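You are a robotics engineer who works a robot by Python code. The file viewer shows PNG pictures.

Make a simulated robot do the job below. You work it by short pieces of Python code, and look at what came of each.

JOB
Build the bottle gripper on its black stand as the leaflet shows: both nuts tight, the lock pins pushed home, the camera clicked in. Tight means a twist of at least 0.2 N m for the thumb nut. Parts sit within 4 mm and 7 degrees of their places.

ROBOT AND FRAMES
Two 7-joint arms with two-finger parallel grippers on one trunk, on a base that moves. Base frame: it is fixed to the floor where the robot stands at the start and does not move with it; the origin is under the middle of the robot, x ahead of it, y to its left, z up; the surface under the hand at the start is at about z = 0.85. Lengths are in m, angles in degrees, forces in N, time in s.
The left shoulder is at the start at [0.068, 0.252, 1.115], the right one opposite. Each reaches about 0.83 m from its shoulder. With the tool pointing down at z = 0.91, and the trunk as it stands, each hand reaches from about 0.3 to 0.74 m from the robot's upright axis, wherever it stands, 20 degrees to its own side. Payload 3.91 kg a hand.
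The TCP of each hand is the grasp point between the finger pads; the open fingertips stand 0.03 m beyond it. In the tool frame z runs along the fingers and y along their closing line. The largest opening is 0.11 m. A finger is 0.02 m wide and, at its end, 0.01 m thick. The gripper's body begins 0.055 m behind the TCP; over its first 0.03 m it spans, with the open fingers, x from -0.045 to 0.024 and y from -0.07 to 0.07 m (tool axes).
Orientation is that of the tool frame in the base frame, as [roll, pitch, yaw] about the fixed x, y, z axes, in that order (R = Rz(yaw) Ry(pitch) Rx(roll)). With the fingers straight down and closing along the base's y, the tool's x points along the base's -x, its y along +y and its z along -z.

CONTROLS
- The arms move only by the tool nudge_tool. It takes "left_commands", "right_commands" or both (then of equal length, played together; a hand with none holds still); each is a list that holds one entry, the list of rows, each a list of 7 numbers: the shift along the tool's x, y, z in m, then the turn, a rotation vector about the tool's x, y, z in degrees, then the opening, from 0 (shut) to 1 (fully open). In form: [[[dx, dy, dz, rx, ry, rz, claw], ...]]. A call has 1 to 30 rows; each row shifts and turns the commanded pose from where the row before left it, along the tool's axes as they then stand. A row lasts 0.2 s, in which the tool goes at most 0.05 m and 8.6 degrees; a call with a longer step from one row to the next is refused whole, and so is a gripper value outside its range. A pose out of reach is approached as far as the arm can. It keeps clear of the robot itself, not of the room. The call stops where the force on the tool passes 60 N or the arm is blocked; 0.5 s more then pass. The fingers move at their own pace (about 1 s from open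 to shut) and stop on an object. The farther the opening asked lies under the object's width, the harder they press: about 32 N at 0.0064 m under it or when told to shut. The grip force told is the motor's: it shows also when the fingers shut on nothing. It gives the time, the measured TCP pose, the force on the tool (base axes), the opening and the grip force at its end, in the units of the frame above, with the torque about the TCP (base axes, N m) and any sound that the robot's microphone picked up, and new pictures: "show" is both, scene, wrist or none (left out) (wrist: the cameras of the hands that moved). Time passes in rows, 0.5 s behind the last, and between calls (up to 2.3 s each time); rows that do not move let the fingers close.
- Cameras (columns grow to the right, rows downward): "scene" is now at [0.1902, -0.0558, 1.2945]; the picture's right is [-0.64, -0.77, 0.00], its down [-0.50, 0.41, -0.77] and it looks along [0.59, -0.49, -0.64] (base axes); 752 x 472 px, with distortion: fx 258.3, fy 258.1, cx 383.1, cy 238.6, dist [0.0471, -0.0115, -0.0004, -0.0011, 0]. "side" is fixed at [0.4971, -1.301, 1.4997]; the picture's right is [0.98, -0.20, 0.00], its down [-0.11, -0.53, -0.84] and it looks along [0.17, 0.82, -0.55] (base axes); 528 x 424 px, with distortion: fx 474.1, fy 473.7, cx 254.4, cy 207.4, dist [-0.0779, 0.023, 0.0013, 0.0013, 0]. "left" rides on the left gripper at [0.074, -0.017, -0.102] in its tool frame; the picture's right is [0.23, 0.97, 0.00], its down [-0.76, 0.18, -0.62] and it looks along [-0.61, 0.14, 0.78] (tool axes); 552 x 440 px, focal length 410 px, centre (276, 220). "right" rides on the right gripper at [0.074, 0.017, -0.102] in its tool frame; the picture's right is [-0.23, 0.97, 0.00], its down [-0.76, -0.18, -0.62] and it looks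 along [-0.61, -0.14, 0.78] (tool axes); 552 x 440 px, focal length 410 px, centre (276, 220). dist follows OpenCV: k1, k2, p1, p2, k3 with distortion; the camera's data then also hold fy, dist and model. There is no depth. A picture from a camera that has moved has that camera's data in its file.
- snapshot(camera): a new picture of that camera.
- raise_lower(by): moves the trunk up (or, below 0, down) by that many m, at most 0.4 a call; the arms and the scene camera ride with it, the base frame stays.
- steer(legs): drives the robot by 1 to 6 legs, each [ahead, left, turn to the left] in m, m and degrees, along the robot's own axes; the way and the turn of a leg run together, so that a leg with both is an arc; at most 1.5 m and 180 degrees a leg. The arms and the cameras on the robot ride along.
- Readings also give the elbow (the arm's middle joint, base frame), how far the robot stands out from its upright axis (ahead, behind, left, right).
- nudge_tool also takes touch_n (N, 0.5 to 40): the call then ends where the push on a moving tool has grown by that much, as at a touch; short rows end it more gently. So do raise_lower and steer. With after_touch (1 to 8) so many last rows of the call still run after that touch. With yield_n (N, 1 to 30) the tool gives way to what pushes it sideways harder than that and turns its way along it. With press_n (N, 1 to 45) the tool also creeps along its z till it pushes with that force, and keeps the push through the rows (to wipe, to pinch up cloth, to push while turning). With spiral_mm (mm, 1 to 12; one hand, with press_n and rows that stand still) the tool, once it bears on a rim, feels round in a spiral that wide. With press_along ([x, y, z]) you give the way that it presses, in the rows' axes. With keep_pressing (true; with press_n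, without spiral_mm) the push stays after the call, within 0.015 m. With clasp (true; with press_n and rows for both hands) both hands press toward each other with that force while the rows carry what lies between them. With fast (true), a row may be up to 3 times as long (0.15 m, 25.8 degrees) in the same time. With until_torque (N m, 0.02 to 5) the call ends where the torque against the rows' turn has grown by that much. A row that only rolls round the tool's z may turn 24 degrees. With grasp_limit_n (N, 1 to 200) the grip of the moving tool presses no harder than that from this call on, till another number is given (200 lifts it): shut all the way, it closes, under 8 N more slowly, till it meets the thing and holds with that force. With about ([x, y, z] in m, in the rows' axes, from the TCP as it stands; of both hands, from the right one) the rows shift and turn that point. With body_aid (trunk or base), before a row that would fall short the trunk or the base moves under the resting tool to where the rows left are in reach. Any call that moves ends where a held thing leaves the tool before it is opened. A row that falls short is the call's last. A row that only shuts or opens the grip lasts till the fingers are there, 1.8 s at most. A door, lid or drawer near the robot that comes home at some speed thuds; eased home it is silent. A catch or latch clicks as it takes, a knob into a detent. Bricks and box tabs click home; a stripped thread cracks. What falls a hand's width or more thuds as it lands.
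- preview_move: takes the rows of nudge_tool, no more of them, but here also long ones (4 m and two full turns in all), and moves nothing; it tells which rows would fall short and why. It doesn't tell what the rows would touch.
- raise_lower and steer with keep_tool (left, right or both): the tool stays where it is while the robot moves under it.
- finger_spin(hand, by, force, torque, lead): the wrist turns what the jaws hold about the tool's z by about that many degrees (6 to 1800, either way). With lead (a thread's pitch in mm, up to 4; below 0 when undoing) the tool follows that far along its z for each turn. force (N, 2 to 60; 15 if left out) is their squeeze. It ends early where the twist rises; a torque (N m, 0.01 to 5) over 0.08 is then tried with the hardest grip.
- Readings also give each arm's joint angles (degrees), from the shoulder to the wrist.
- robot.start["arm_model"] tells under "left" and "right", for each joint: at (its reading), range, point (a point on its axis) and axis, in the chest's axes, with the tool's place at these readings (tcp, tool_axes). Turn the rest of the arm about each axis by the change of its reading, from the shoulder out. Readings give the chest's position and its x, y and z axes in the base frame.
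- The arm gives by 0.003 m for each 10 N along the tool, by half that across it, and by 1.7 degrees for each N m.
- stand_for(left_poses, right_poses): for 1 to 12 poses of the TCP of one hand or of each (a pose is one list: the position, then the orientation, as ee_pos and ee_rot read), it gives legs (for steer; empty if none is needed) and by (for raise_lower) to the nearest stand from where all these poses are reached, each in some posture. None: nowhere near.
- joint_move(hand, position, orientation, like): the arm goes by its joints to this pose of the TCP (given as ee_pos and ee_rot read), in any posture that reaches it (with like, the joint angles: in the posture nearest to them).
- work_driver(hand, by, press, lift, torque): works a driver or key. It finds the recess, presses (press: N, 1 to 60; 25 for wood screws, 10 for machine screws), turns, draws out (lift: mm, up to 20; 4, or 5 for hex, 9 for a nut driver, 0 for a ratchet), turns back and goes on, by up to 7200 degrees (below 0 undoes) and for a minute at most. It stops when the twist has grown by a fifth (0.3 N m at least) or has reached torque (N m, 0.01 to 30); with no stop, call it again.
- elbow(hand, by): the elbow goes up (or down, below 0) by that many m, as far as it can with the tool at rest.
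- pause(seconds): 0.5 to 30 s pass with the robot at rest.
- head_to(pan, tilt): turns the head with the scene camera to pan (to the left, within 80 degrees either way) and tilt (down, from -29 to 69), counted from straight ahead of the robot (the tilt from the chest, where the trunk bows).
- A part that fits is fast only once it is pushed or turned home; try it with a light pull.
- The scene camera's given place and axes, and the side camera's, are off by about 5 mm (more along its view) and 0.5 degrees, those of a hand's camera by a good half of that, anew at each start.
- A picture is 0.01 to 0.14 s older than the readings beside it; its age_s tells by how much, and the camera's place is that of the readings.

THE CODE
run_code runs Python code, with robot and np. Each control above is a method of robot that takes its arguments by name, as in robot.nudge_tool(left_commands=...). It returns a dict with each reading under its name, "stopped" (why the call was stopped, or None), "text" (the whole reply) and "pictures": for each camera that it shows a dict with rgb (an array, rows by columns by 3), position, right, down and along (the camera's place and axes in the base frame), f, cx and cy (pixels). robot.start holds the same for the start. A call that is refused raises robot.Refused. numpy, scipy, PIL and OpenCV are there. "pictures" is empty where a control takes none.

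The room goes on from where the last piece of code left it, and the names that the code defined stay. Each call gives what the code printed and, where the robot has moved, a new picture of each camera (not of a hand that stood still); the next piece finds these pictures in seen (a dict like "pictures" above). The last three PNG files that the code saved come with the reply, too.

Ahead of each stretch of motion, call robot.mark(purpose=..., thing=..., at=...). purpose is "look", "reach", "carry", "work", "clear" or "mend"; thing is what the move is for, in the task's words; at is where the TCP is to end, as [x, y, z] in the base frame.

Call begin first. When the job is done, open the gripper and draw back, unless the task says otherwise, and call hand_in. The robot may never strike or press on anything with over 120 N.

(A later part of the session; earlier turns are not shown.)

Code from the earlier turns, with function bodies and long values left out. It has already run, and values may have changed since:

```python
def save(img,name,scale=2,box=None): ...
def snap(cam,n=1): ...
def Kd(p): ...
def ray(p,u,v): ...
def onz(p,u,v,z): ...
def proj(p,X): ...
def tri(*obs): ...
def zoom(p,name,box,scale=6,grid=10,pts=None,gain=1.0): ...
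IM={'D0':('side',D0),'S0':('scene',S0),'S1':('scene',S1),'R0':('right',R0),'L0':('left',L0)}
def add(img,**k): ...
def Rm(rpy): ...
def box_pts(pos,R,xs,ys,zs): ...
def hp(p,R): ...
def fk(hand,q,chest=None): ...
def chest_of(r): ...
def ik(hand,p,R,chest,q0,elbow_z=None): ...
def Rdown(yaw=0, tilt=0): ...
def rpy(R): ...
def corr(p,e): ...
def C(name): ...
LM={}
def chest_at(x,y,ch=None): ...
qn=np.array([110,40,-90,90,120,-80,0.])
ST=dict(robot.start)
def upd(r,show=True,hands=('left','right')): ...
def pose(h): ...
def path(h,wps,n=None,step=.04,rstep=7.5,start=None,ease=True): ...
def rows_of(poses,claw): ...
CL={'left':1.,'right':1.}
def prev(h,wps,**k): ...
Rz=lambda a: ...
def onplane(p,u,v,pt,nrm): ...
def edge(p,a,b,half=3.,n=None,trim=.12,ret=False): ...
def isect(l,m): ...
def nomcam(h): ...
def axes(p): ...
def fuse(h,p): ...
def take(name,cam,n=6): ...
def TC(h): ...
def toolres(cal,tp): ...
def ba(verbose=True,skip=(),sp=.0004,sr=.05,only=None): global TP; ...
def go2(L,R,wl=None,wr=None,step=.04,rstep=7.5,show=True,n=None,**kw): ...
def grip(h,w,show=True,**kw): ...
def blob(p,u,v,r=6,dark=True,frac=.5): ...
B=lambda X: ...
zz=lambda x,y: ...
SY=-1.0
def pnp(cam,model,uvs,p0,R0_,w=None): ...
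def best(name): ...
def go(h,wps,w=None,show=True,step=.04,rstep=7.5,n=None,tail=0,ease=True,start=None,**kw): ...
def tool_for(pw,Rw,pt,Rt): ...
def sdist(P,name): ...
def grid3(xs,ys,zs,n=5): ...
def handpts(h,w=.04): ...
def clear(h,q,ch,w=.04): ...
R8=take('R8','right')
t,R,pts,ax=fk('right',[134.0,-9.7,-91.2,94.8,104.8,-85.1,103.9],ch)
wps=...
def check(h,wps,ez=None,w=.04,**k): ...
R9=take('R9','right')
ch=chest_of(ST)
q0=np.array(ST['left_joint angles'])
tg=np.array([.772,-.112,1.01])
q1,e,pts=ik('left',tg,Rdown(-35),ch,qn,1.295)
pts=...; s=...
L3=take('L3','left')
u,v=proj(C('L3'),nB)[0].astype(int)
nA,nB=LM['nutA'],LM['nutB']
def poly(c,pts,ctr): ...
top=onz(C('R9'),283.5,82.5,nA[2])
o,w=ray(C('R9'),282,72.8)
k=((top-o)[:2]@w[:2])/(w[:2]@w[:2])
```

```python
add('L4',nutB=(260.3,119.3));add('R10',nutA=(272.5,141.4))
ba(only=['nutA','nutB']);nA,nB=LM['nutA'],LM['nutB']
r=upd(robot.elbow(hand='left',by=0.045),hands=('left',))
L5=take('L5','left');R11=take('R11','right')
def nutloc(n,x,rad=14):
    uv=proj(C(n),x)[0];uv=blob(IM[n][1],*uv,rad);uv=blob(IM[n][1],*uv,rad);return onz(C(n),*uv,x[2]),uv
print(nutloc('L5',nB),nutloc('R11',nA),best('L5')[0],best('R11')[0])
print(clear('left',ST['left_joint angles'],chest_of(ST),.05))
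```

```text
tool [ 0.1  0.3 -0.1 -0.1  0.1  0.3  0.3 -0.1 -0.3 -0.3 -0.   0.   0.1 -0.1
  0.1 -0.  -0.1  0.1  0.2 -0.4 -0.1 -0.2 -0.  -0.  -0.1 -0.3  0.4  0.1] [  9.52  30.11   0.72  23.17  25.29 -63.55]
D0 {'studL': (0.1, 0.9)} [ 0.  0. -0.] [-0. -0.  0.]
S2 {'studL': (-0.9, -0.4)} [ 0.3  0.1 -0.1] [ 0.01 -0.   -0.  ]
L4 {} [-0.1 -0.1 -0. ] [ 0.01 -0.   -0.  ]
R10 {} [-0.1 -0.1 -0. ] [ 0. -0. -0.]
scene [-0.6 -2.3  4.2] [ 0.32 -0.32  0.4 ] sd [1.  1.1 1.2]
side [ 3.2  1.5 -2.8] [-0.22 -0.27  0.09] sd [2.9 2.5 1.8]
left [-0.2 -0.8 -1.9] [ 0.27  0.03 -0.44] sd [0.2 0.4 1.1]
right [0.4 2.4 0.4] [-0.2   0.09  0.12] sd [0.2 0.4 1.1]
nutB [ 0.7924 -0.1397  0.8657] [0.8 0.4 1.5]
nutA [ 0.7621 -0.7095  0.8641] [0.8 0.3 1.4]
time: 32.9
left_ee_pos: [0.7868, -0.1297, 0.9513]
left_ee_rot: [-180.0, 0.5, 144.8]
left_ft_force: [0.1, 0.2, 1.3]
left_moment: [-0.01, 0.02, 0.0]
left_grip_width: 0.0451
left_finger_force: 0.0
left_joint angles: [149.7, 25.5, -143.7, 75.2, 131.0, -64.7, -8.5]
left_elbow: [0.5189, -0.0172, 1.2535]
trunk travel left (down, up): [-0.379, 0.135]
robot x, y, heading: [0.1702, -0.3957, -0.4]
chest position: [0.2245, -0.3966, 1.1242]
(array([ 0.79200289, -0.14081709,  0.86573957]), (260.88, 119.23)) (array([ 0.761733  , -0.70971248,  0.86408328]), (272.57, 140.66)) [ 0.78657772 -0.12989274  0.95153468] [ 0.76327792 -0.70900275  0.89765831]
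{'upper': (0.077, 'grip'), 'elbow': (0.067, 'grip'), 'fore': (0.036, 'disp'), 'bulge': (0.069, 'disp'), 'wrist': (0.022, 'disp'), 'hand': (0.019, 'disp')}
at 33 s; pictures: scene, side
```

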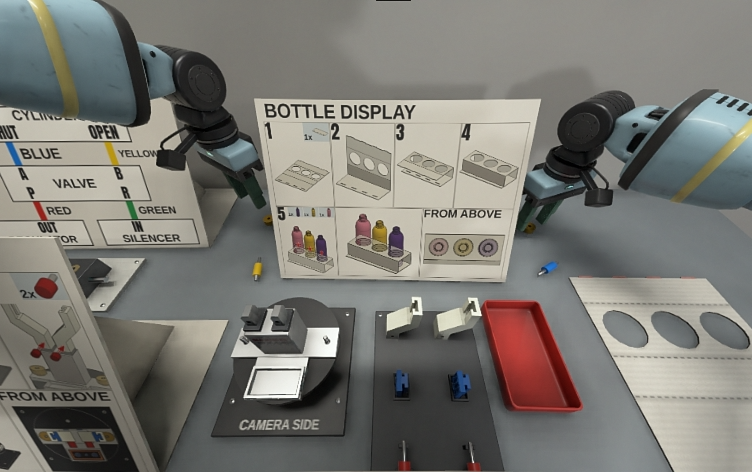

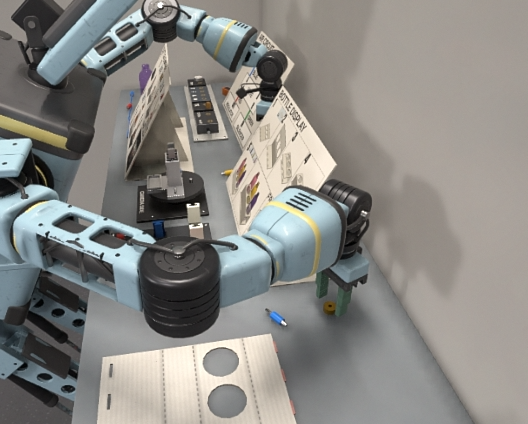

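```python
def go2(L,R,wl=None,wr=None,step=.04,rstep=7.5,show=True,n=None,sl=None,sr=None,**kw):
    if wl is not None: CL['left']=min(1,wl/.11)
    if wr is not None: CL['right']=min(1,wr/.11)
    sl=best(sl) if sl else None; sr=best(sr) if sr else None
    n=n or max(len(path('left',L,step=step,rstep=rstep,start=sl)),len(path('right',R,step=step,rstep=rstep,start=sr)))-1
    a=rows_of(path('left',L,n=n,step=step,rstep=rstep,start=sl),CL['left']);b=rows_of(path('right',R,n=n,step=step,rstep=rstep,start=sr),CL['right'])
    return upd(robot.nudge_tool(left_commands=[a],right_commands=[b],**kw),show)
b_=nutloc('L5',nB)[0];a_=nutloc('R11',nA)[0]
r=go2([([b_[0],b_[1],.886],Rdown(-27.5))],[([a_[0],a_[1],.8845],Rdown(16.5))],sl='L5',sr='R11',n=3)
L6=take('L6','left');R12=take('R12','right')
for n,x in(('L6',nB),('R12',nA)):
    t,R=best(n);X,uv=nutloc(n,x);print(n,uv,(R.T@(X-t)*1e3).round(1),t)
print(clear('left',ST['left_joint angles'],chest_of(ST),.05))
```

```text
time: 34.0
left_ee_pos: [0.7915, -0.1366, 0.8854]
left_ee_rot: [-180.0, -0.1, 152.6]
left_ft_force: [-0.2, -0.4, -0.5]
left_moment: [0.02, 0.0, -0.03]
left_grip_width: 0.0451
left_finger_force: 0.1
left_joint angles: [138.1, 27.5, -134.1, 72.8, 119.4, -64.4, 4.4]
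left_elbow: [0.539, -0.0135, 1.1953]
right_ee_pos: [0.7604, -0.7092, 0.8845]
right_ee_rot: [-179.5, 0.2, -163.8]
right_ft_force: [0.8, -0.3, 0.2]
right_moment: [0.02, 0.04, 0.03]
right_grip_width: 0.0449
right_finger_force: 0.1
right_joint angles: [115.1, 45.3, -91.2, 81.7, 87.4, -85.9, 20.2]
right_elbow: [0.4921, -0.8657, 1.0977]
left joints allow a turn about the tool's z of: [180.0, -170.0]
right joints allow a turn about the tool's z of: [150.0, -190.0]
trunk travel left (down, up): [-0.379, 0.135]
robot x, y, heading: [0.1701, -0.3957, -0.4]
chest position: [0.223, -0.3962, 1.124]
L6 (271.82, 178.29) [-1.2 -1.4 20.2] [ 0.79192946 -0.13755414  0.88599217]
R12 (271.75, 166.91) [-1.6 -1.3 20.7] [ 0.76056176 -0.70802154  0.8847458 ]
{'upper': (0.026, 'grip'), 'elbow': (0.011, 'grip'), 'fore': (0.022, 'disp'), 'bulge': (0.042, 'disp'), 'wrist': (0.014, 'disp'), 'hand': (0.031, 'disp')}
at 34 s; pictures: scene, right, left, side
```

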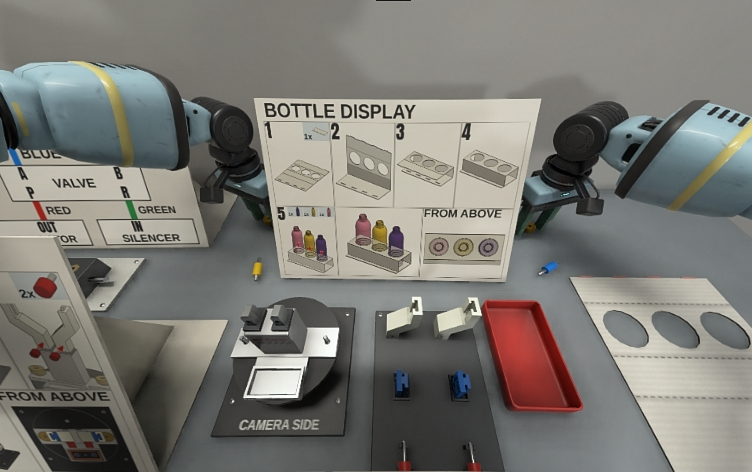

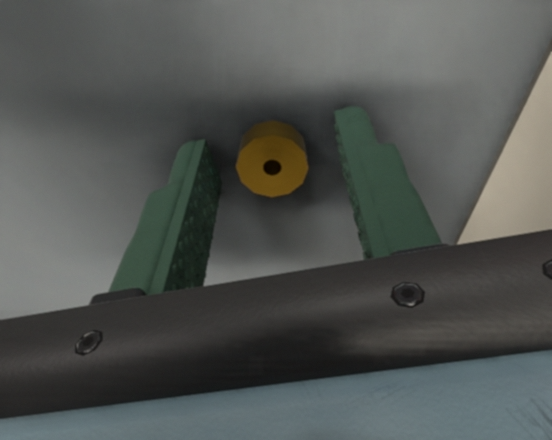

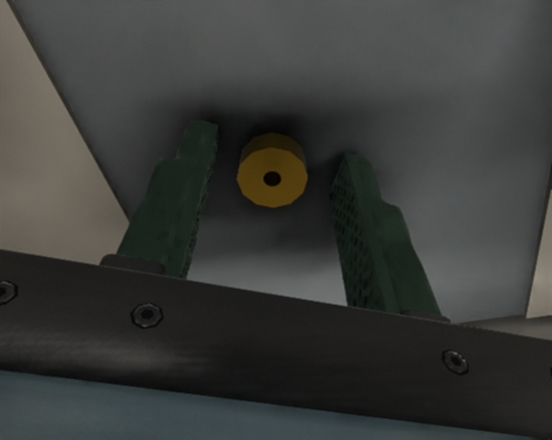

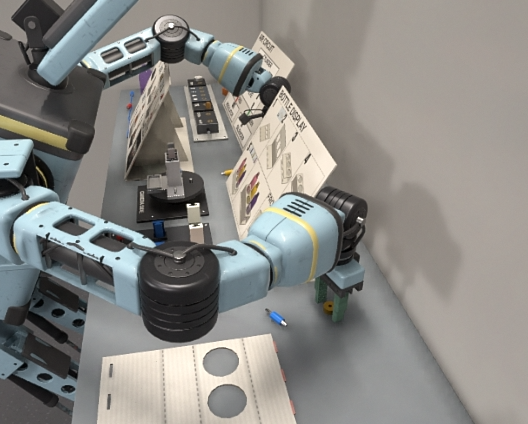

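```python
CL['left']=CL['right']=0.
r=upd(robot.nudge_tool(left_commands=[[[-.0011,-.001,0,0,0,0,.15],[0,0,0,0,0,0,0]]],right_commands=[[[-.0014,-.001,0,0,0,0,.15],[0,0,0,0,0,0,0]]]))
L7=take('L7','left');R13=take('R13','right')
for n,x in(('L7',nB),('R13',nA)):
    t,R=best(n);X,uv=nutloc(n,x);print(n,uv,(R.T@(X-t)*1e3).round(1),t)
print(clear('left',ST['left_joint angles'],chest_of(ST),.05))
for bx,by in[(0.0,-.30),(0.02,-.36),(0.17,-.396)]:
  chh=chest_at(bx,by)
  for h,name,p,yaw,ezs in [('right','studL',[.509,-.203,.94],90,(1.15,1.2)),('left','studR',[.507,-.316,.94],-90,(1.13,1.2)),('right','f1',[.54,-.41,.91],-90,(1.13,)),('right','pin',[.375,-.49,.9],0,(1.13,)),('right','padR',[.507,-.30,1.15],-90,(1.25,)),('right','padL',[.507,-.22,1.15],90,(1.25,))]:
    for ez in ezs:
        q,e,pts=ik(h,np.array(p),Rdown(yaw),chh,qn+[0,0,0,0,0,0,(60-yaw) if h=='right' else 0],ez); print(bx,h,name,q,e,pts[3].round(3),min(clear(h,q,chh).items(),key=lambda a:a[1]))
```

```text
time: 34.7
left_ee_pos: [0.7924, -0.14, 0.8867]
left_ee_rot: [179.9, 0.0, 152.6]
left_ft_force: [-0.2, 0.4, 1.6]
left_moment: [0.0, 0.01, 0.02]
left_grip_width: 0.023
left_finger_force: 31.7
left_joint angles: [136.3, 28.0, -131.5, 72.3, 117.2, -65.5, 5.2]
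left_elbow: [0.5406, -0.0092, 1.1904]
right_ee_pos: [0.7626, -0.71, 0.8852]
right_ee_rot: [-179.5, 0.3, -163.8]
right_ft_force: [0.9, 0.6, 2.7]
right_moment: [0.02, -0.01, -0.01]
right_grip_width: 0.0237
right_finger_force: 31.7
right_joint angles: [114.7, 44.8, -91.2, 80.7, 87.4, -85.6, 19.6]
right_elbow: [0.4963, -0.8628, 1.1006]
left joints allow a turn about the tool's z of: [180.0, -170.0]
right joints allow a turn about the tool's z of: [150.0, -190.0]
trunk travel left (down, up): [-0.379, 0.135]
robot x, y, heading: [0.1702, -0.3957, -0.4]
chest position: [0.2226, -0.3959, 1.1256]
L7 (276.68, 173.63) [ 1.1 -0.2 20.1] [ 0.79276645 -0.14053025  0.88588656]
R13 (273.68, 160.33) [ 0.4 -0.1 21.4] [ 0.76266745 -0.70958903  0.88548722]
{'upper': (0.021, 'grip'), 'elbow': (0.005, 'grip'), 'fore': (0.02, 'disp'), 'bulge': (0.04, 'disp'), 'wrist': (0.012, 'disp'), 'hand': (0.031, 'disp')}
0.0 right studL [125.3  -5.8 -97.   68.6  99.  -85.4 -16.4] 0.0 [ 0.394 -0.489  1.15 ] ('wrist', (0.014, 'grip'))
0.0 right studL [ 135.6   -8.5 -112.1   68.6  115.5  -74.5  -19.8] 0.0 [ 0.382 -0.476  1.2  ] ('wrist', (0.013, 'grip'))
0.0 left studR [121.2   8.9 -90.9  84.4  92.6 -89.7 -14.5] 0.0 [ 0.401 -0.026  1.13 ] ('bulge', (0.016, 'grip'))
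0.0 left studR [ 134.9    6.5 -109.1   84.4  108.4  -75.1  -17.2] 0.0 [ 0.391 -0.039  1.2  ] ('bulge', (0.033, 'grip'))
0.0 right f1 [122.   26.1 -97.4  90.5  93.  -84.1 154.1] 0.0 [ 0.379 -0.672  1.13 ] ('hand', (0.067, 'disp'))
0.0 right pin [ 123.5   49.9 -100.6  132.3   87.6  -82.8   82.3] 0.0 [ 0.304 -0.788  1.13 ] ('hand', (0.241, 'disp'))
0.0 right padR [ 141.9    7.   -83.9   71.8  109.8 -105.1  158.6] 0.0 [ 0.373 -0.563  1.25 ] ('hand', (0.148, 'grip'))
0.0 right padL [ 142.5   -7.6  -84.    55.5  108.5 -105.2  -23.3] 0.0 [ 0.365 -0.479  1.25 ] ('hand', (0.076, 'grip'))
0.02 right studL [125.8 -16.4 -97.9  58.7 101.  -85.2 -15.8] 0.0 [ 0.397 -0.49   1.15 ] ('wrist', (0.013, 'grip'))
0.02 right studL [ 137.   -19.6 -115.5   58.7  122.4  -74.   -20.4] 0.0 [ 0.381 -0.475  1.199] ('wrist', (0.014, 'grip'))
0.02 left studR [121.3  19.9 -90.8  97.3  92.5 -89.7 -12.6] 0.0 [ 0.411 -0.023  1.13 ] ('bulge', (0.013, 'grip'))
0.02 left studR [ 135.2   17.7 -108.2   97.3  104.5  -75.5  -14.8] 0.0 [ 0.403 -0.034  1.2  ] ('bulge', (0.029, 'grip'))
0.02 right f1 [121.8  18.5 -96.9  89.9  93.1 -84.1 161.1] 0.0 [ 0.413 -0.69   1.13 ] ('hand', (0.067, 'disp'))
0.02 right pin [122.6  38.4 -99.4 132.6  87.6 -82.8  94. ] 0.0 [ 0.367 -0.796  1.13 ] ('hand', (0.241, 'disp'))
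0.02 right padR [ 141.9   -1.9  -82.2   66.3  109.1 -105.1  162.4] 0.0 [ 0.391 -0.572  1.25 ] ('hand', (0.148, 'grip'))
0.02 right padL [ 144.2  -18.6  -84.4   43.8  109.3 -105.1  -23.8] 0.0 [ 0.362 -0.478  1.25 ] ('hand', (0.076, 'grip'))
0.17 right studL [125.5 -19.4 -93.1  82.4  97.1 -85.6  11.3] 0.0 [ 0.54  -0.509  1.15 ] ('wrist', (0.013, 'grip'))
0.17 right studL [ 136.1  -20.7 -101.8   82.4  109.2  -75.     8.8] 0.0 [ 0.527 -0.503  1.2  ] ('wrist', (0.013, 'grip'))
0.17 left studR [121.3  28.9 -89.6 131.2  92.9 -89.7  12.3] 0.0 [ 0.543 -0.01   1.13 ] ('elbow', (-0.049, 'grip'))
0.17 left studR [ 135.7   27.4 -103.5  131.2   98.1  -76.1   11. ] 0.0 [ 0.535 -0.017  1.2  ] ('bulge', (0.002, 'grip'))
0.17 right f1 [ 163.    -3.4 -134.6  117.2  128.4  -37.6  172. ] 0.0002 [ 0.489 -0.607  1.332] ('hand', (0.067, 'disp'))
0.17 right pin [121.9  16.8 -99.6 144.   88.7 -83.2 126.8] 0.0322 [ 0.565 -0.716  1.129] ('elbow', (0.143, 'disp'))
0.17 right padR [ 170.    -3.  -102.2   90.1  142.6  -80.   172. ] 0.0012 [ 0.449 -0.601  1.37 ] ('hand', (0.148, 'grip'))
0.17 right padL [ 143.1  -18.5  -72.7   72.   109.9 -105.1    6.7] 0.0 [ 0.513 -0.515  1.25 ] ('hand', (0.077, 'grip'))
at 35 s; pictures: scene, right, left, side
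```

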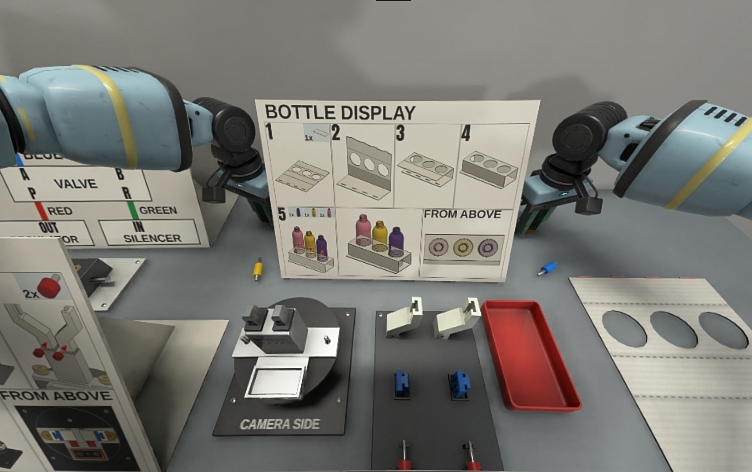

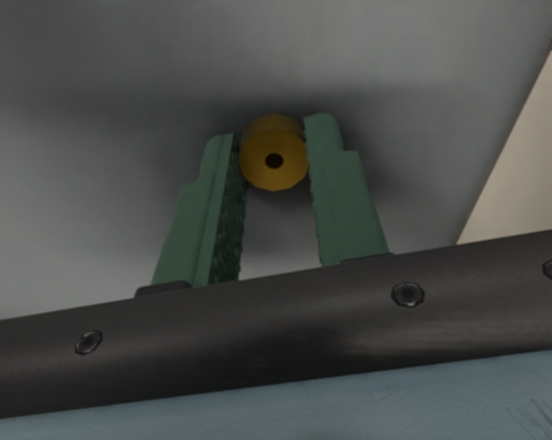

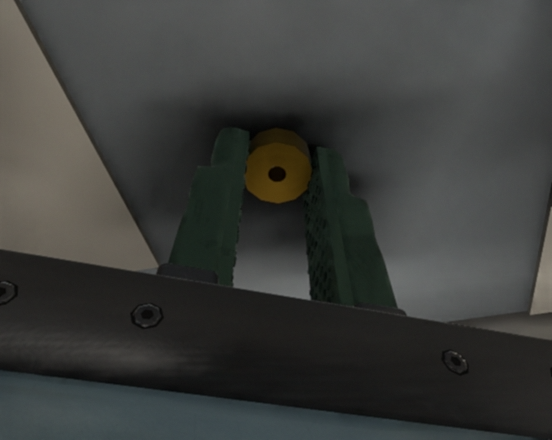

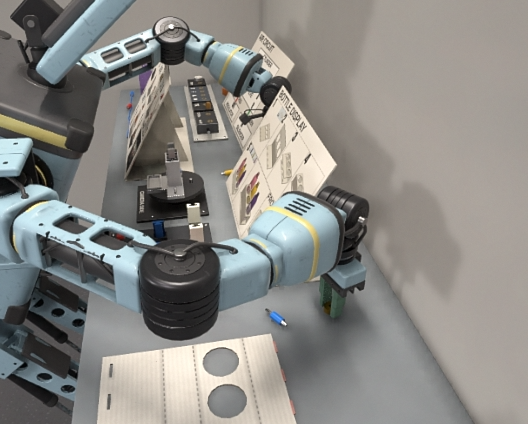

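```python
wl=[([.787,-.128,.95],Rdown(-33)),([.765,-.112,1.03],Rdown(-38)),([.70,-.08,1.19],Rdown(-55))]
wr=[([.755,-.715,.93],Rdown(20)),([.68,-.72,1.05],Rdown(55))]
check('left',wl);check('right',wr)
robot.mark(purpose="carry",thing="thumb nuts",at=[.509,-.203,.955])
pl_=path('left',wl,n=8,ease=False);pr_=path('right',wr,n=8)
r=upd(robot.nudge_tool(left_commands=[rows_of(pl_,0)],right_commands=[rows_of(pr_,0)]))
if r['stopped'] is None and ST['left_ee_pos'][2]>1.18:
    r=upd(robot.steer(legs=[[-.17,.095,0]]))
```

```text
[ 167.8   40.5 -122.6   78.7  124.1 -100.1  -24.1] 0.0 [0.43  0.052 1.31 ] {'upper': (0.031, 'grip', (0.792, -0.137, 0.905)), 'elbow': (0.014, 'grip', (0.792, -0.137, 0.905)), 'fore': (0.022, 'disp', (0.792, -0.137, 0.905)), 'bulge': (0.048, 'disp', (0.792, -0.137, 0.905)), 'wrist': (0.014, 'disp', (0.792, -0.137, 0.905)), 'hand': (0.023, 'disp', (0.781, -0.122, 0.979))}
[ 129.5   55.4  -83.7   98.5   98.7 -104.2  -10.7] 0.0 [ 0.447 -0.906  1.16 ] {'upper': (0.295, 'disp', (0.76, -0.712, 0.903)), 'elbow': (0.273, 'disp', (0.76, -0.712, 0.903)), 'fore': (0.038, 'disp', (0.76, -0.712, 0.903)), 'bulge': (0.07, 'disp', (0.76, -0.712, 0.903)), 'wrist': (0.03, 'disp', (0.76, -0.712, 0.903)), 'hand': (0.03, 'disp', (0.744, -0.717, 0.964))}
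time: 36.9
left_ee_pos: [0.7031, -0.0804, 1.19]
left_ee_rot: [-179.5, 0.0, 125.0]
left_ft_force: [-0.3, 0.1, -0.9]
left_moment: [-0.01, -0.01, -0.03]
left_grip_width: 0.023
left_finger_force: 31.9
left_joint angles: [161.0, 42.7, -110.7, 77.5, 118.1, -105.7, -21.5]
left_elbow: [0.4479, 0.0581, 1.2854]
right_ee_pos: [0.6798, -0.7201, 1.0486]
right_ee_rot: [179.9, 0.2, -125.1]
right_ft_force: [-0.6, -0.5, -1.6]
right_moment: [0.0, 0.02, 0.0]
right_grip_width: 0.0237
right_finger_force: 32.0
right_joint angles: [129.5, 55.5, -83.2, 98.6, 98.9, -104.5, -10.5]
right_elbow: [0.4492, -0.9074, 1.1588]
left joints allow a turn about the tool's z of: [150.0, -190.0]
right joints allow a turn about the tool's z of: [180.0, -160.0]
trunk travel left (down, up): [-0.379, 0.135]
robot x, y, heading: [0.1702, -0.3957, -0.4]
chest position: [0.225, -0.3961, 1.124]
time: 38.8
left_ee_pos: [0.5341, 0.0142, 1.1907]
left_ee_rot: [-179.8, 0.1, 125.0]
left_ft_force: [-0.2, 0.1, 0.1]
left_moment: [-0.02, 0.01, -0.01]
left_grip_width: 0.023
left_finger_force: 32.0
left_joint angles: [161.1, 42.8, -110.7, 77.9, 117.9, -105.5, -21.3]
left_elbow: [0.2754, 0.1564, 1.2842]
right_ee_pos: [0.5092, -0.6265, 1.0496]
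right_ee_rot: [179.8, 0.1, -125.4]
right_ft_force: [0.1, 0.5, -0.8]
right_moment: [0.0, -0.03, -0.02]
right_grip_width: 0.0237
right_finger_force: 32.3
right_joint angles: [129.4, 55.5, -83.2, 98.6, 98.8, -104.4, -10.5]
right_elbow: [0.275, -0.8117, 1.1583]
trunk travel left (down, up): [-0.379, 0.135]
robot x, y, heading: [0.0017, -0.2997, -0.5]
chest position: [0.0534, -0.2999, 1.1233]
at 39 s; pictures: scene, right, left, side
```

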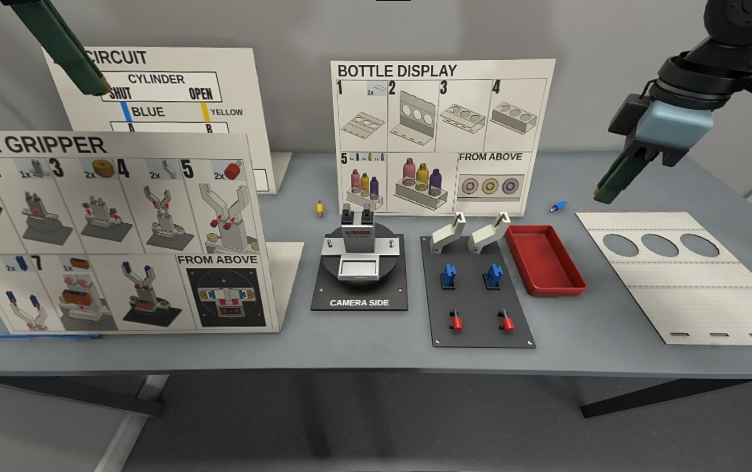

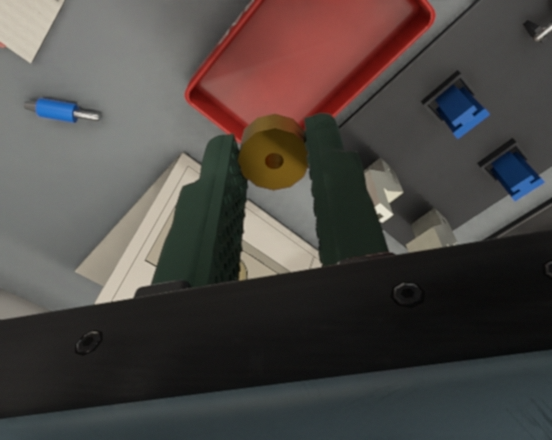

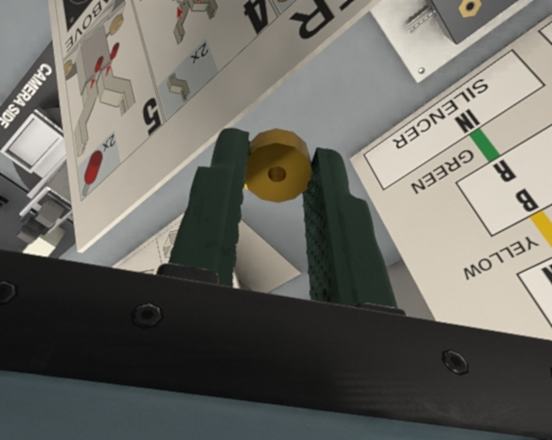

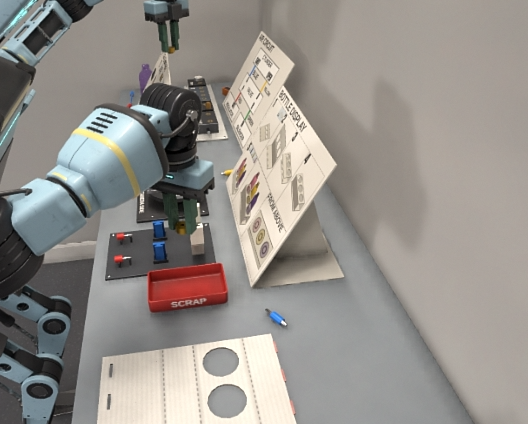

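```python
S5=take('S5','scene');R14=take('R14','right');L8=take('L8','left')
sL,sR=LM['studL'],LM['studR']
wps=[([.509,-.30,1.07],Rdown(62)),([.509,-.215,1.06],Rdown(64)),([sL[0],sL[1],1.025],Rdown(66)),([sL[0],sL[1],.997],Rdown(68))]
check('right',wps,w=.025)
robot.mark(purpose="carry",thing="thumb nut",at=[float(sL[0]),float(sL[1]),.955])
r=go('right',wps,tail=1)
R15=take('R15','right')
zoom(R15,'a.png',(180,0,480,220),6,grid=20,gain=1.5,pts=proj(C('R15'),[LM[k] for k in('studL','studR','dowel','sA','sC')]))
zoom(R14,'b.png',(225,100,325,200),10,gain=1.5)
zoom(L8,'c.png',(225,115,325,215),10,gain=1.5)
```

```text
[126.8  -6.3 -88.1  67.3  97.2 -94.1   5.5] 0.0 [ 0.393 -0.488  1.161] {'upper': (0.313, 'disp', (0.509, -0.203, 0.997)), 'elbow': (0.291, 'disp', (0.509, -0.203, 0.997)), 'fore': (0.053, 'grip', (0.509, -0.203, 0.997)), 'bulge': (0.09, 'grip', (0.509, -0.203, 0.997)), 'wrist': (0.019, 'grip', (0.509, -0.203, 0.997)), 'hand': (0.016, 'grip', (0.509, -0.203, 0.997))}
time: 42.2
right_ee_pos: [0.5093, -0.2013, 0.9959]
right_ee_rot: [-179.9, 0.0, -112.0]
right_ft_force: [0.1, 0.3, -1.2]
right_moment: [0.02, -0.01, 0.01]
right_grip_width: 0.0237
right_finger_force: 32.0
right_joint angles: [125.8, -6.7, -87.3, 66.8, 95.9, -94.5, 5.5]
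right_elbow: [0.3926, -0.4854, 1.1589]
right joints allow a turn about the tool's z of: [170.0, -170.0]
trunk travel left (down, up): [-0.379, 0.135]
robot x, y, heading: [0.0013, -0.2995, -0.5]
chest position: [0.0538, -0.2993, 1.1258]
at 42 s; pictures: scene, right, side, a.png, b.png, c.png
```

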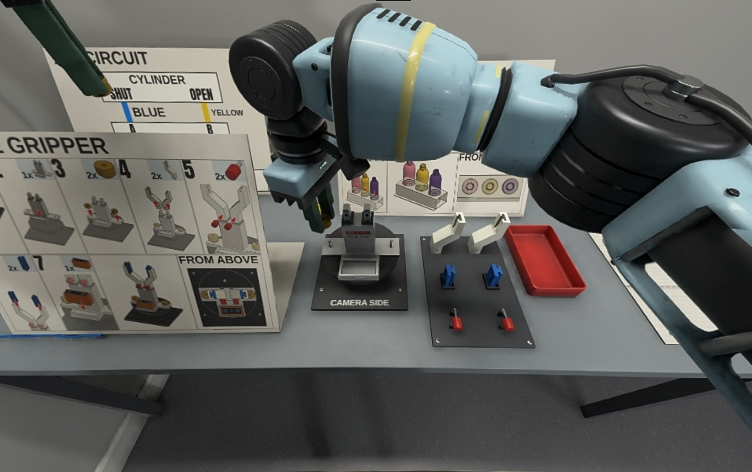

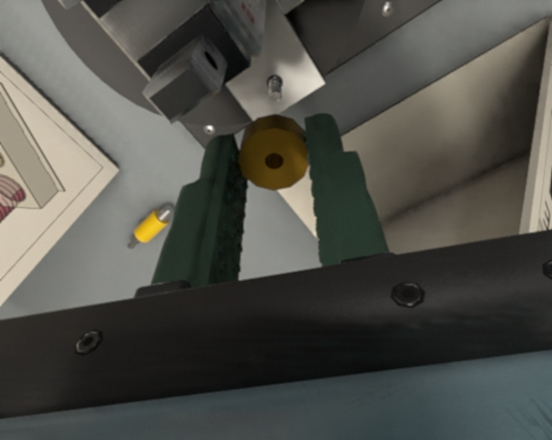

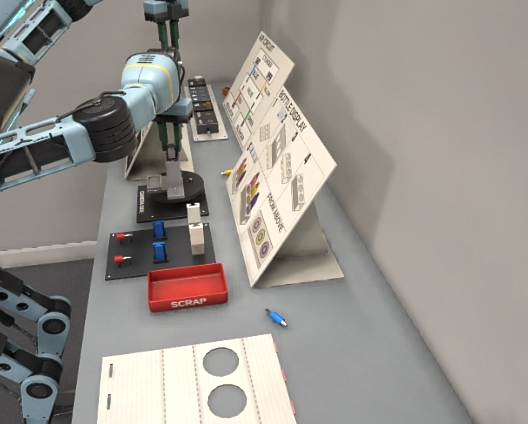

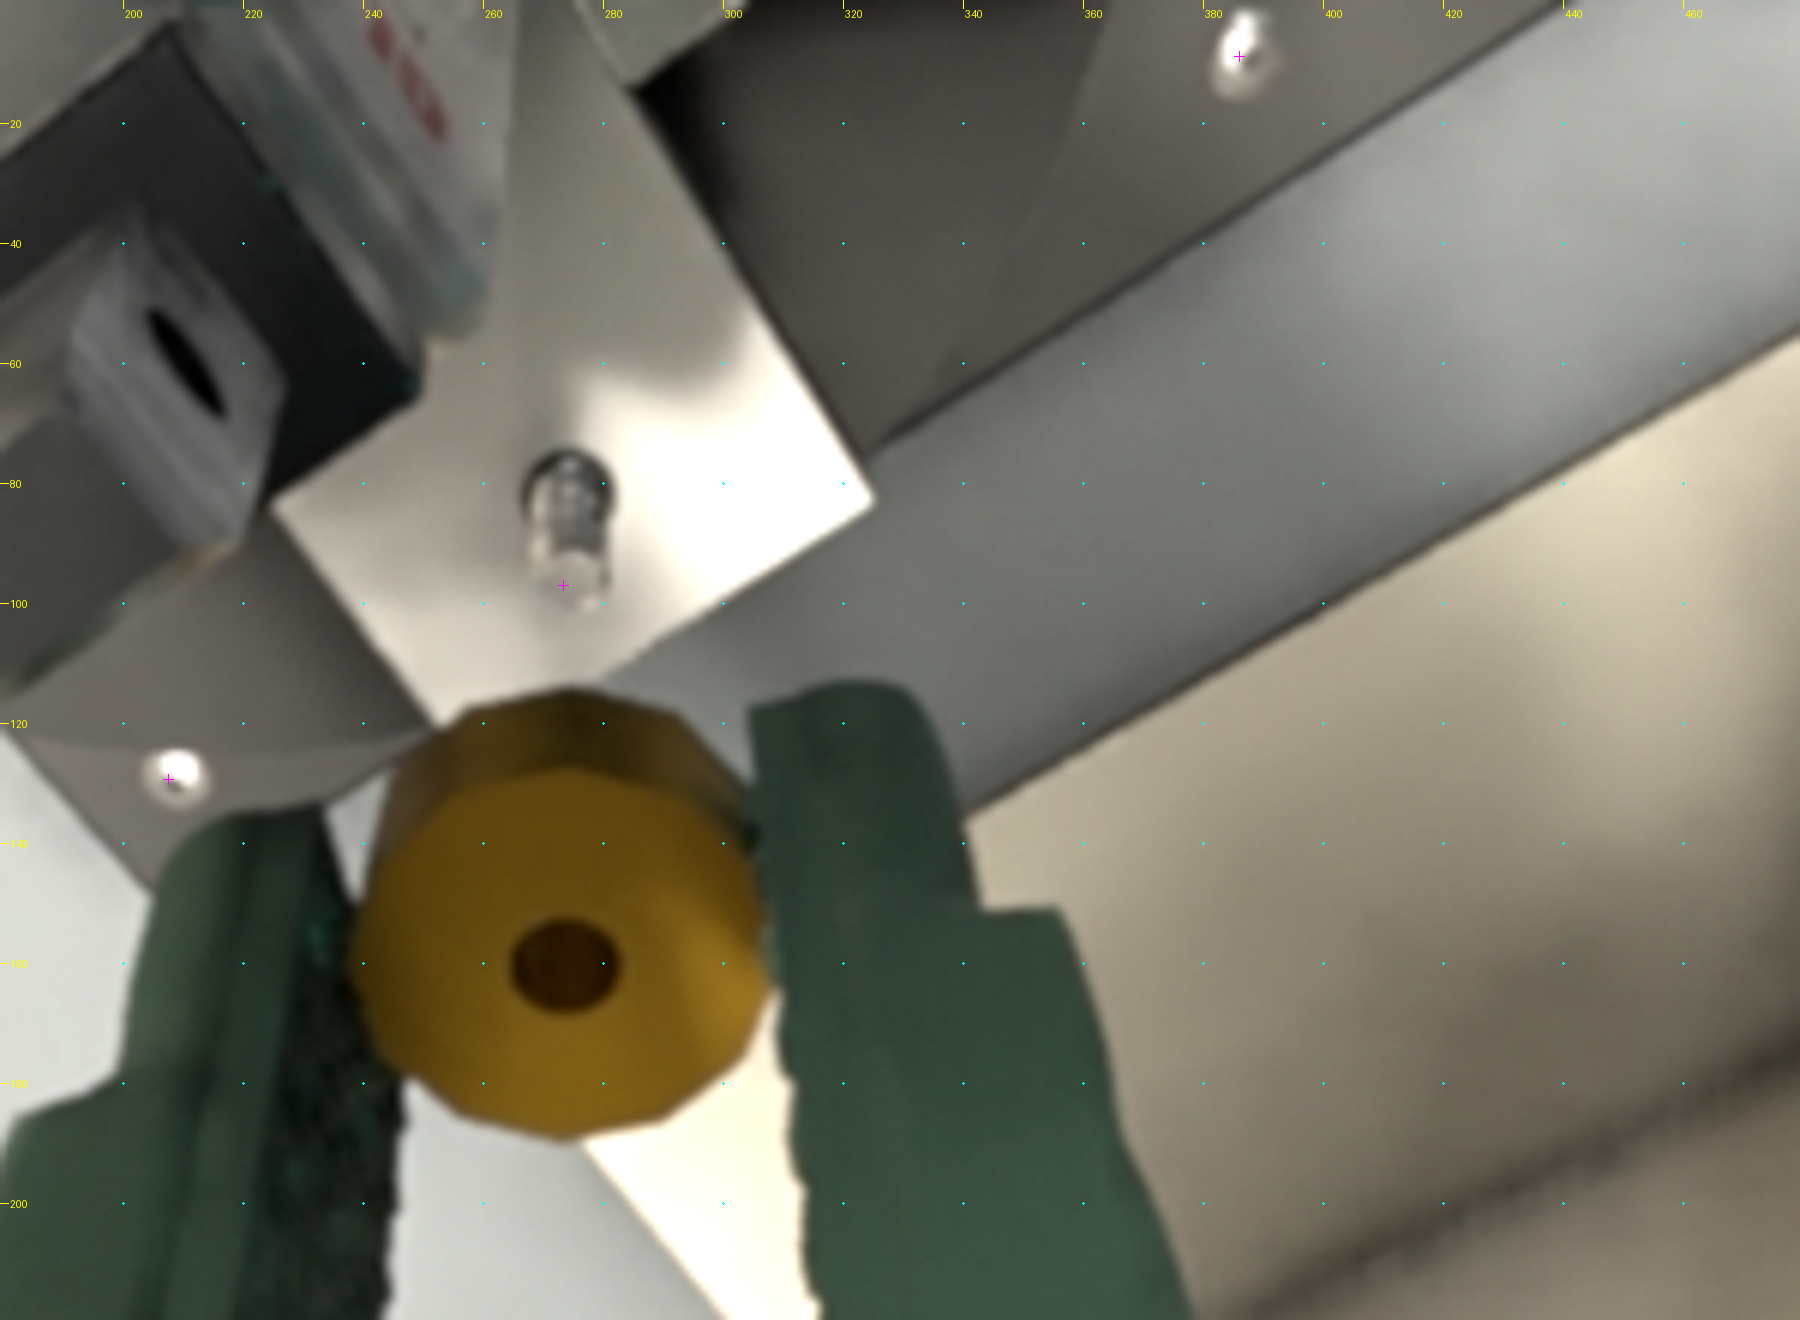

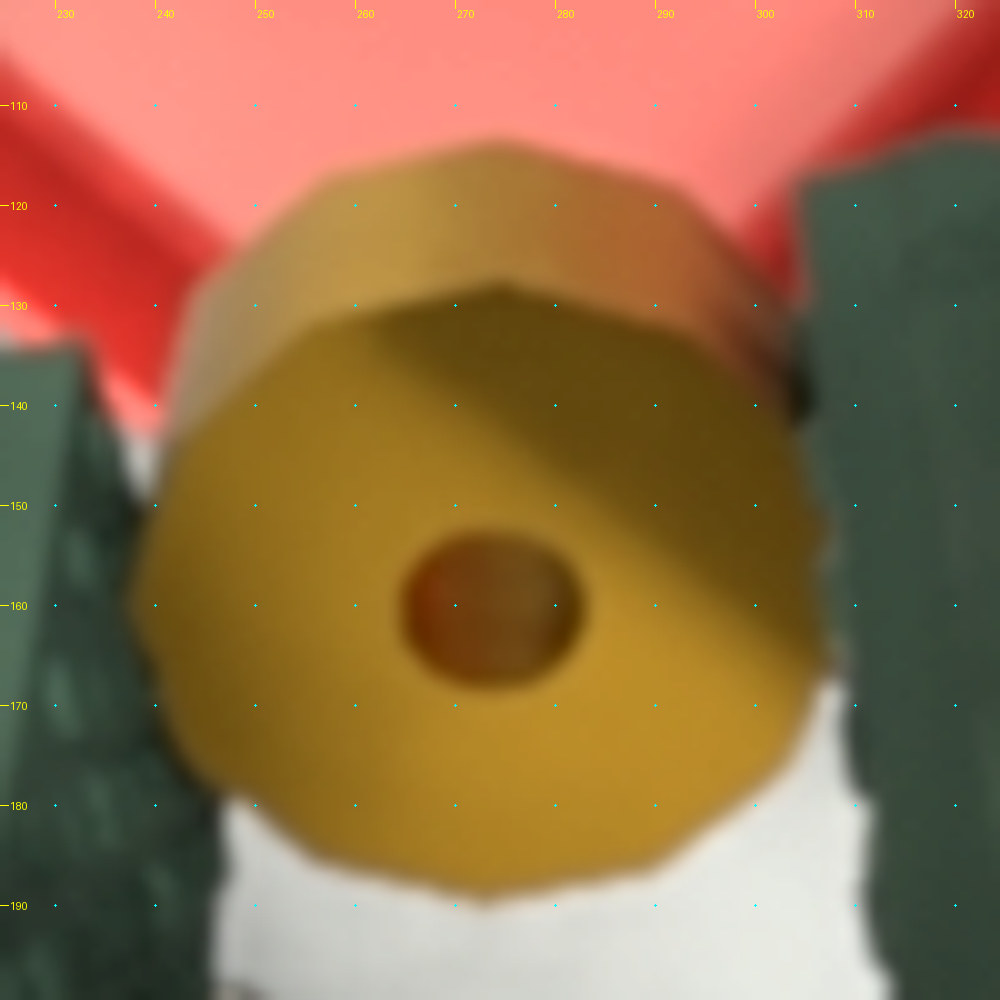

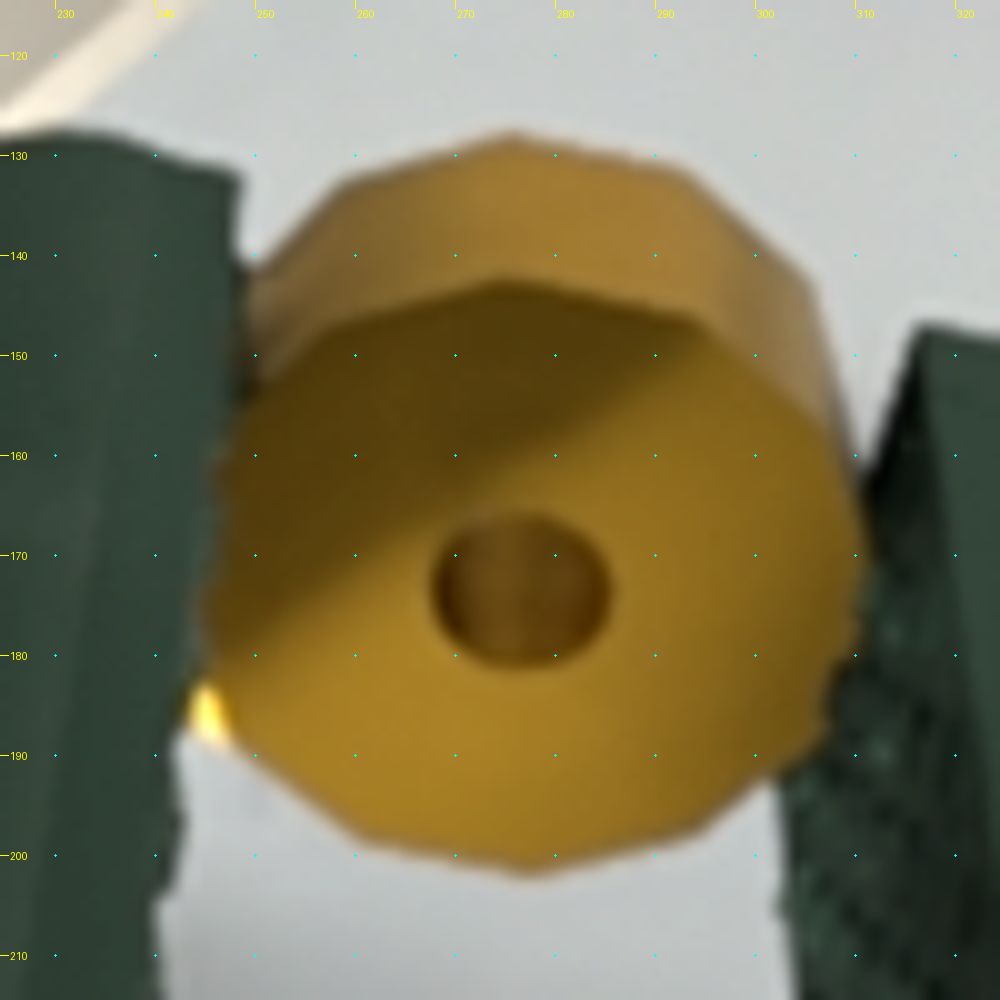

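```python
add('R15',studL=(274.8,96.5),sA=(386.8,9.8),sC=(209.0,129.5),bFL1=(325.5,82.8),tgL1=(210.5,60.0))
add('R8',bFL1=(446.3,24.0),tgL1=(331.3,222.3))
ba(only=['studL','studR','bFL1','tgL1','nutA','nutB','sA','sC'])
sL,sR=LM['studL'],LM['studR']
for h,z,a,b,c in[('right',.0214,(274.5,127.5),(273.2,190.0),(273.7,160.4)),('left',.0201,(274.8,142.2),(277.8,202.3),(276.6,173.6))]:
    A,Bb,Cc=[onz(TC(h),*p,z) for p in(a,b,c)];print(h,np.linalg.norm(A-Bb),(A+Bb)/2,Cc)
sc=(sL+sR)/2; BZ=.9075
def bodyboxes(): return [((-.016,.016),(-.026,.026),(0,.0768)),((-.0083,.0083),(.011,.021),(0,.0975)),((-.0083,.0083),(-.021,-.011),(0,.0975)),((-.068,-.02),(-.034,.034),(0,.005))]
def dense(h,w):
    g=lambda xs,ys,zs:np.array(np.meshgrid(*[np.linspace(a,b,max(2,int((b-a)/.002)+1)) for a,b in(xs,ys,zs)])).reshape(3,-1).T
    n=nomcam(h)
    out=dict(palm=g((-.024,.024),(-.058,.058),(-.103,-.055)),box=g((-.046,-.02),(-.03,.03),(-.112,-.064)),cam=n['position']+g((-.021,.021),(-.016,.016),(-.04,0.003))@axes(n).T)
    f=np.vstack([g((-.01,.01),(w/2,w/2+.0105),(.005,.03)),g((-.01,.01),(w/2,w/2+.015),(-.045,.006)),g((-.013,.013),(w/2,w/2+.016),(-.07,-.043))])
    out['fing']=np.vstack([f,f*[1,-1,1]]);return out
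def hclear(h,t,R,w,boxes=None):
    res={}
    for k,P in dense(h,w).items():
        W=t+P@R.T;Q=(W-[sc[0],sc[1],BZ])@Rz(SY)
        d=min(np.linalg.norm(np.maximum(0,np.maximum(np.array(b)[:,0]-Q,Q-np.array(b)[:,1])),axis=1).min() for b in(boxes or bodyboxes()))
        res[k]=(round(float(d*1e3),1),round(float(sdist(W,'grip').min()*1e3)))
    return res
for z in(.94,.953):
  for yaw in(40,55,61,89,117,123,138): print(z,yaw,hclear('right',np.array([sL[0],sL[1],z]),Rdown(yaw),.033))
```

```text
tool [ 0.1  0.2 -0.1 -0.1  0.1  0.3  0.3 -0.1 -0.2 -0.3 -0.   0.   0.1 -0.1
  0.2  0.  -0.1  0.1  0.1 -0.5 -0.2 -0.3 -0.  -0.  -0.1 -0.3  0.4  0.1] [  9.53  30.12   0.72  23.23  25.23 -63.65]
D0 {'studL': (0.1, 1.0)} [ 0.  0. -0.] [-0. -0.  0.]
R10 {} [-0.1 -0.1 -0. ] [ 0. -0. -0.]
R15 {} [-0.3  0.3  0. ] [ 0.01 -0.02 -0.01]
scene [-1.  -2.   4.2] [ 0.34 -0.29  0.4 ] sd [1.  1.1 1. ]
side [ 3.4  1.8 -2.7] [-0.21 -0.29  0.1 ] sd [2.9 2.5 1.8]
left [-0.2 -0.7 -1.9] [ 0.3   0.03 -0.43] sd [0.2 0.4 0.8]
right [0.3 2.5 0.4] [-0.16  0.12  0.1 ] sd [0.2 0.4 0.8]
studR [ 0.5071 -0.3154  0.922 ] [0.5 0.3 1. ]
studL [ 0.5086 -0.2032  0.923 ] [0.4 0.3 1. ]
sA [ 0.4471 -0.1862  0.8575] [0.4 0.3 1. ]
sC [ 0.5709 -0.1881  0.8576] [0.7 0.5 1.5]
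nutB [ 0.7923 -0.1397  0.8656] [0.7 0.4 1.4]
nutA [ 0.7621 -0.7095  0.864 ] [0.7 0.3 1.3]
bFL1 [ 0.4886 -0.19    0.9091] [0.5 0.6 1.7]
tgL1 [ 0.4995 -0.2435  0.9947] [0.5 0.2 0.9]
right 0.024928853545279107 [ 0.00032127 -0.00010219  0.0214    ] [ 0.00035279 -0.00013567  0.0214    ]
left 0.02461394115228013 [ 0.00103401 -0.00029992  0.0201    ] [ 0.00114902 -0.00024811  0.0201    ]
0.94 40 {'palm': (0.0, 12), 'box': (34.0, 34), 'cam': (57.5, 87), 'fing': (0.0, 47)}
0.94 55 {'palm': (0.7, 17), 'box': (40.9, 24), 'cam': (46.7, 101), 'fing': (2.9, 47)}
0.94 61 {'palm': (3.0, 21), 'box': (43.6, 21), 'cam': (41.0, 106), 'fing': (5.9, 47)}
0.94 89 {'palm': (11.1, 46), 'box': (53.8, 24), 'cam': (26.2, 125), 'fing': (12.1, 58)}
0.94 117 {'palm': (3.2, 48), 'box': (43.9, 25), 'cam': (26.3, 133), 'fing': (0.8, 69)}
0.94 123 {'palm': (0.7, 46), 'box': (41.2, 23), 'cam': (26.9, 132), 'fing': (1.9, 67)}
0.94 138 {'palm': (0.0, 38), 'box': (34.3, 18), 'cam': (35.4, 126), 'fing': (0.0, 62)}
0.953 40 {'palm': (3.0, 10), 'box': (38.5, 30), 'cam': (67.3, 90), 'fing': (0.0, 43)}
0.953 55 {'palm': (3.1, 17), 'box': (45.9, 20), 'cam': (55.5, 103), 'fing': (5.9, 44)}
0.953 61 {'palm': (4.2, 21), 'box': (48.5, 17), 'cam': (49.9, 108), 'fing': (9.0, 45)}
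0.953 89 {'palm': (11.5, 46), 'box': (56.4, 24), 'cam': (38.6, 126), 'fing': (16.0, 57)}
0.953 117 {'palm': (4.4, 45), 'box': (48.7, 21), 'cam': (38.6, 131), 'fing': (9.2, 65)}
0.953 123 {'palm': (3.1, 42), 'box': (46.2, 19), 'cam': (39.1, 129), 'fing': (6.2, 63)}
0.953 138 {'palm': (3.0, 33), 'box': (38.9, 17), 'cam': (45.3, 122), 'fing': (0.0, 57)}
at 42 s; pictures: none, as the robot has not moved
```

```python
r=go('right',[([sL[0],sL[1],.960],Rdown(117))],start='R15',rstep=8.3,tail=1)
R16=take('R16','right');print(best('R16')[0],rpy(best('R16')[1]),R16['fused'])
zoom(R16,'a.png',(60,0,500,260),4,grid=20,gain=1.6,pts=proj(C('R16'),[LM[k] for k in('studL','dowel','sA','sC','bFL1')]))
```

```text
time: 44.3
right_ee_pos: [0.5085, -0.2047, 0.9599]
right_ee_rot: [179.9, 0.1, -63.1]
right_ft_force: [0.2, 0.3, -1.3]
right_moment: [0.04, 0.0, 0.01]
right_grip_width: 0.0237
right_finger_force: 32.2
right_joint angles: [121.9, -5.6, -88.2, 69.2, 92.7, -92.6, -42.4]
right_elbow: [0.3969, -0.4895, 1.1344]
right joints allow a turn about the tool's z of: [210.0, -130.0]
trunk travel left (down, up): [-0.379, 0.135]
robot x, y, heading: [0.0013, -0.2995, -0.5]
chest position: [0.0546, -0.3001, 1.126]
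[ 0.5084054  -0.20389037  0.96059321] [179.87, 0.02, -63.12] (array([ 0.5085, -0.2047,  0.9599]), array([ 0.5083108 , -0.20308075,  0.96128643]))
at 44 s; pictures: scene, right, side, a.png
```

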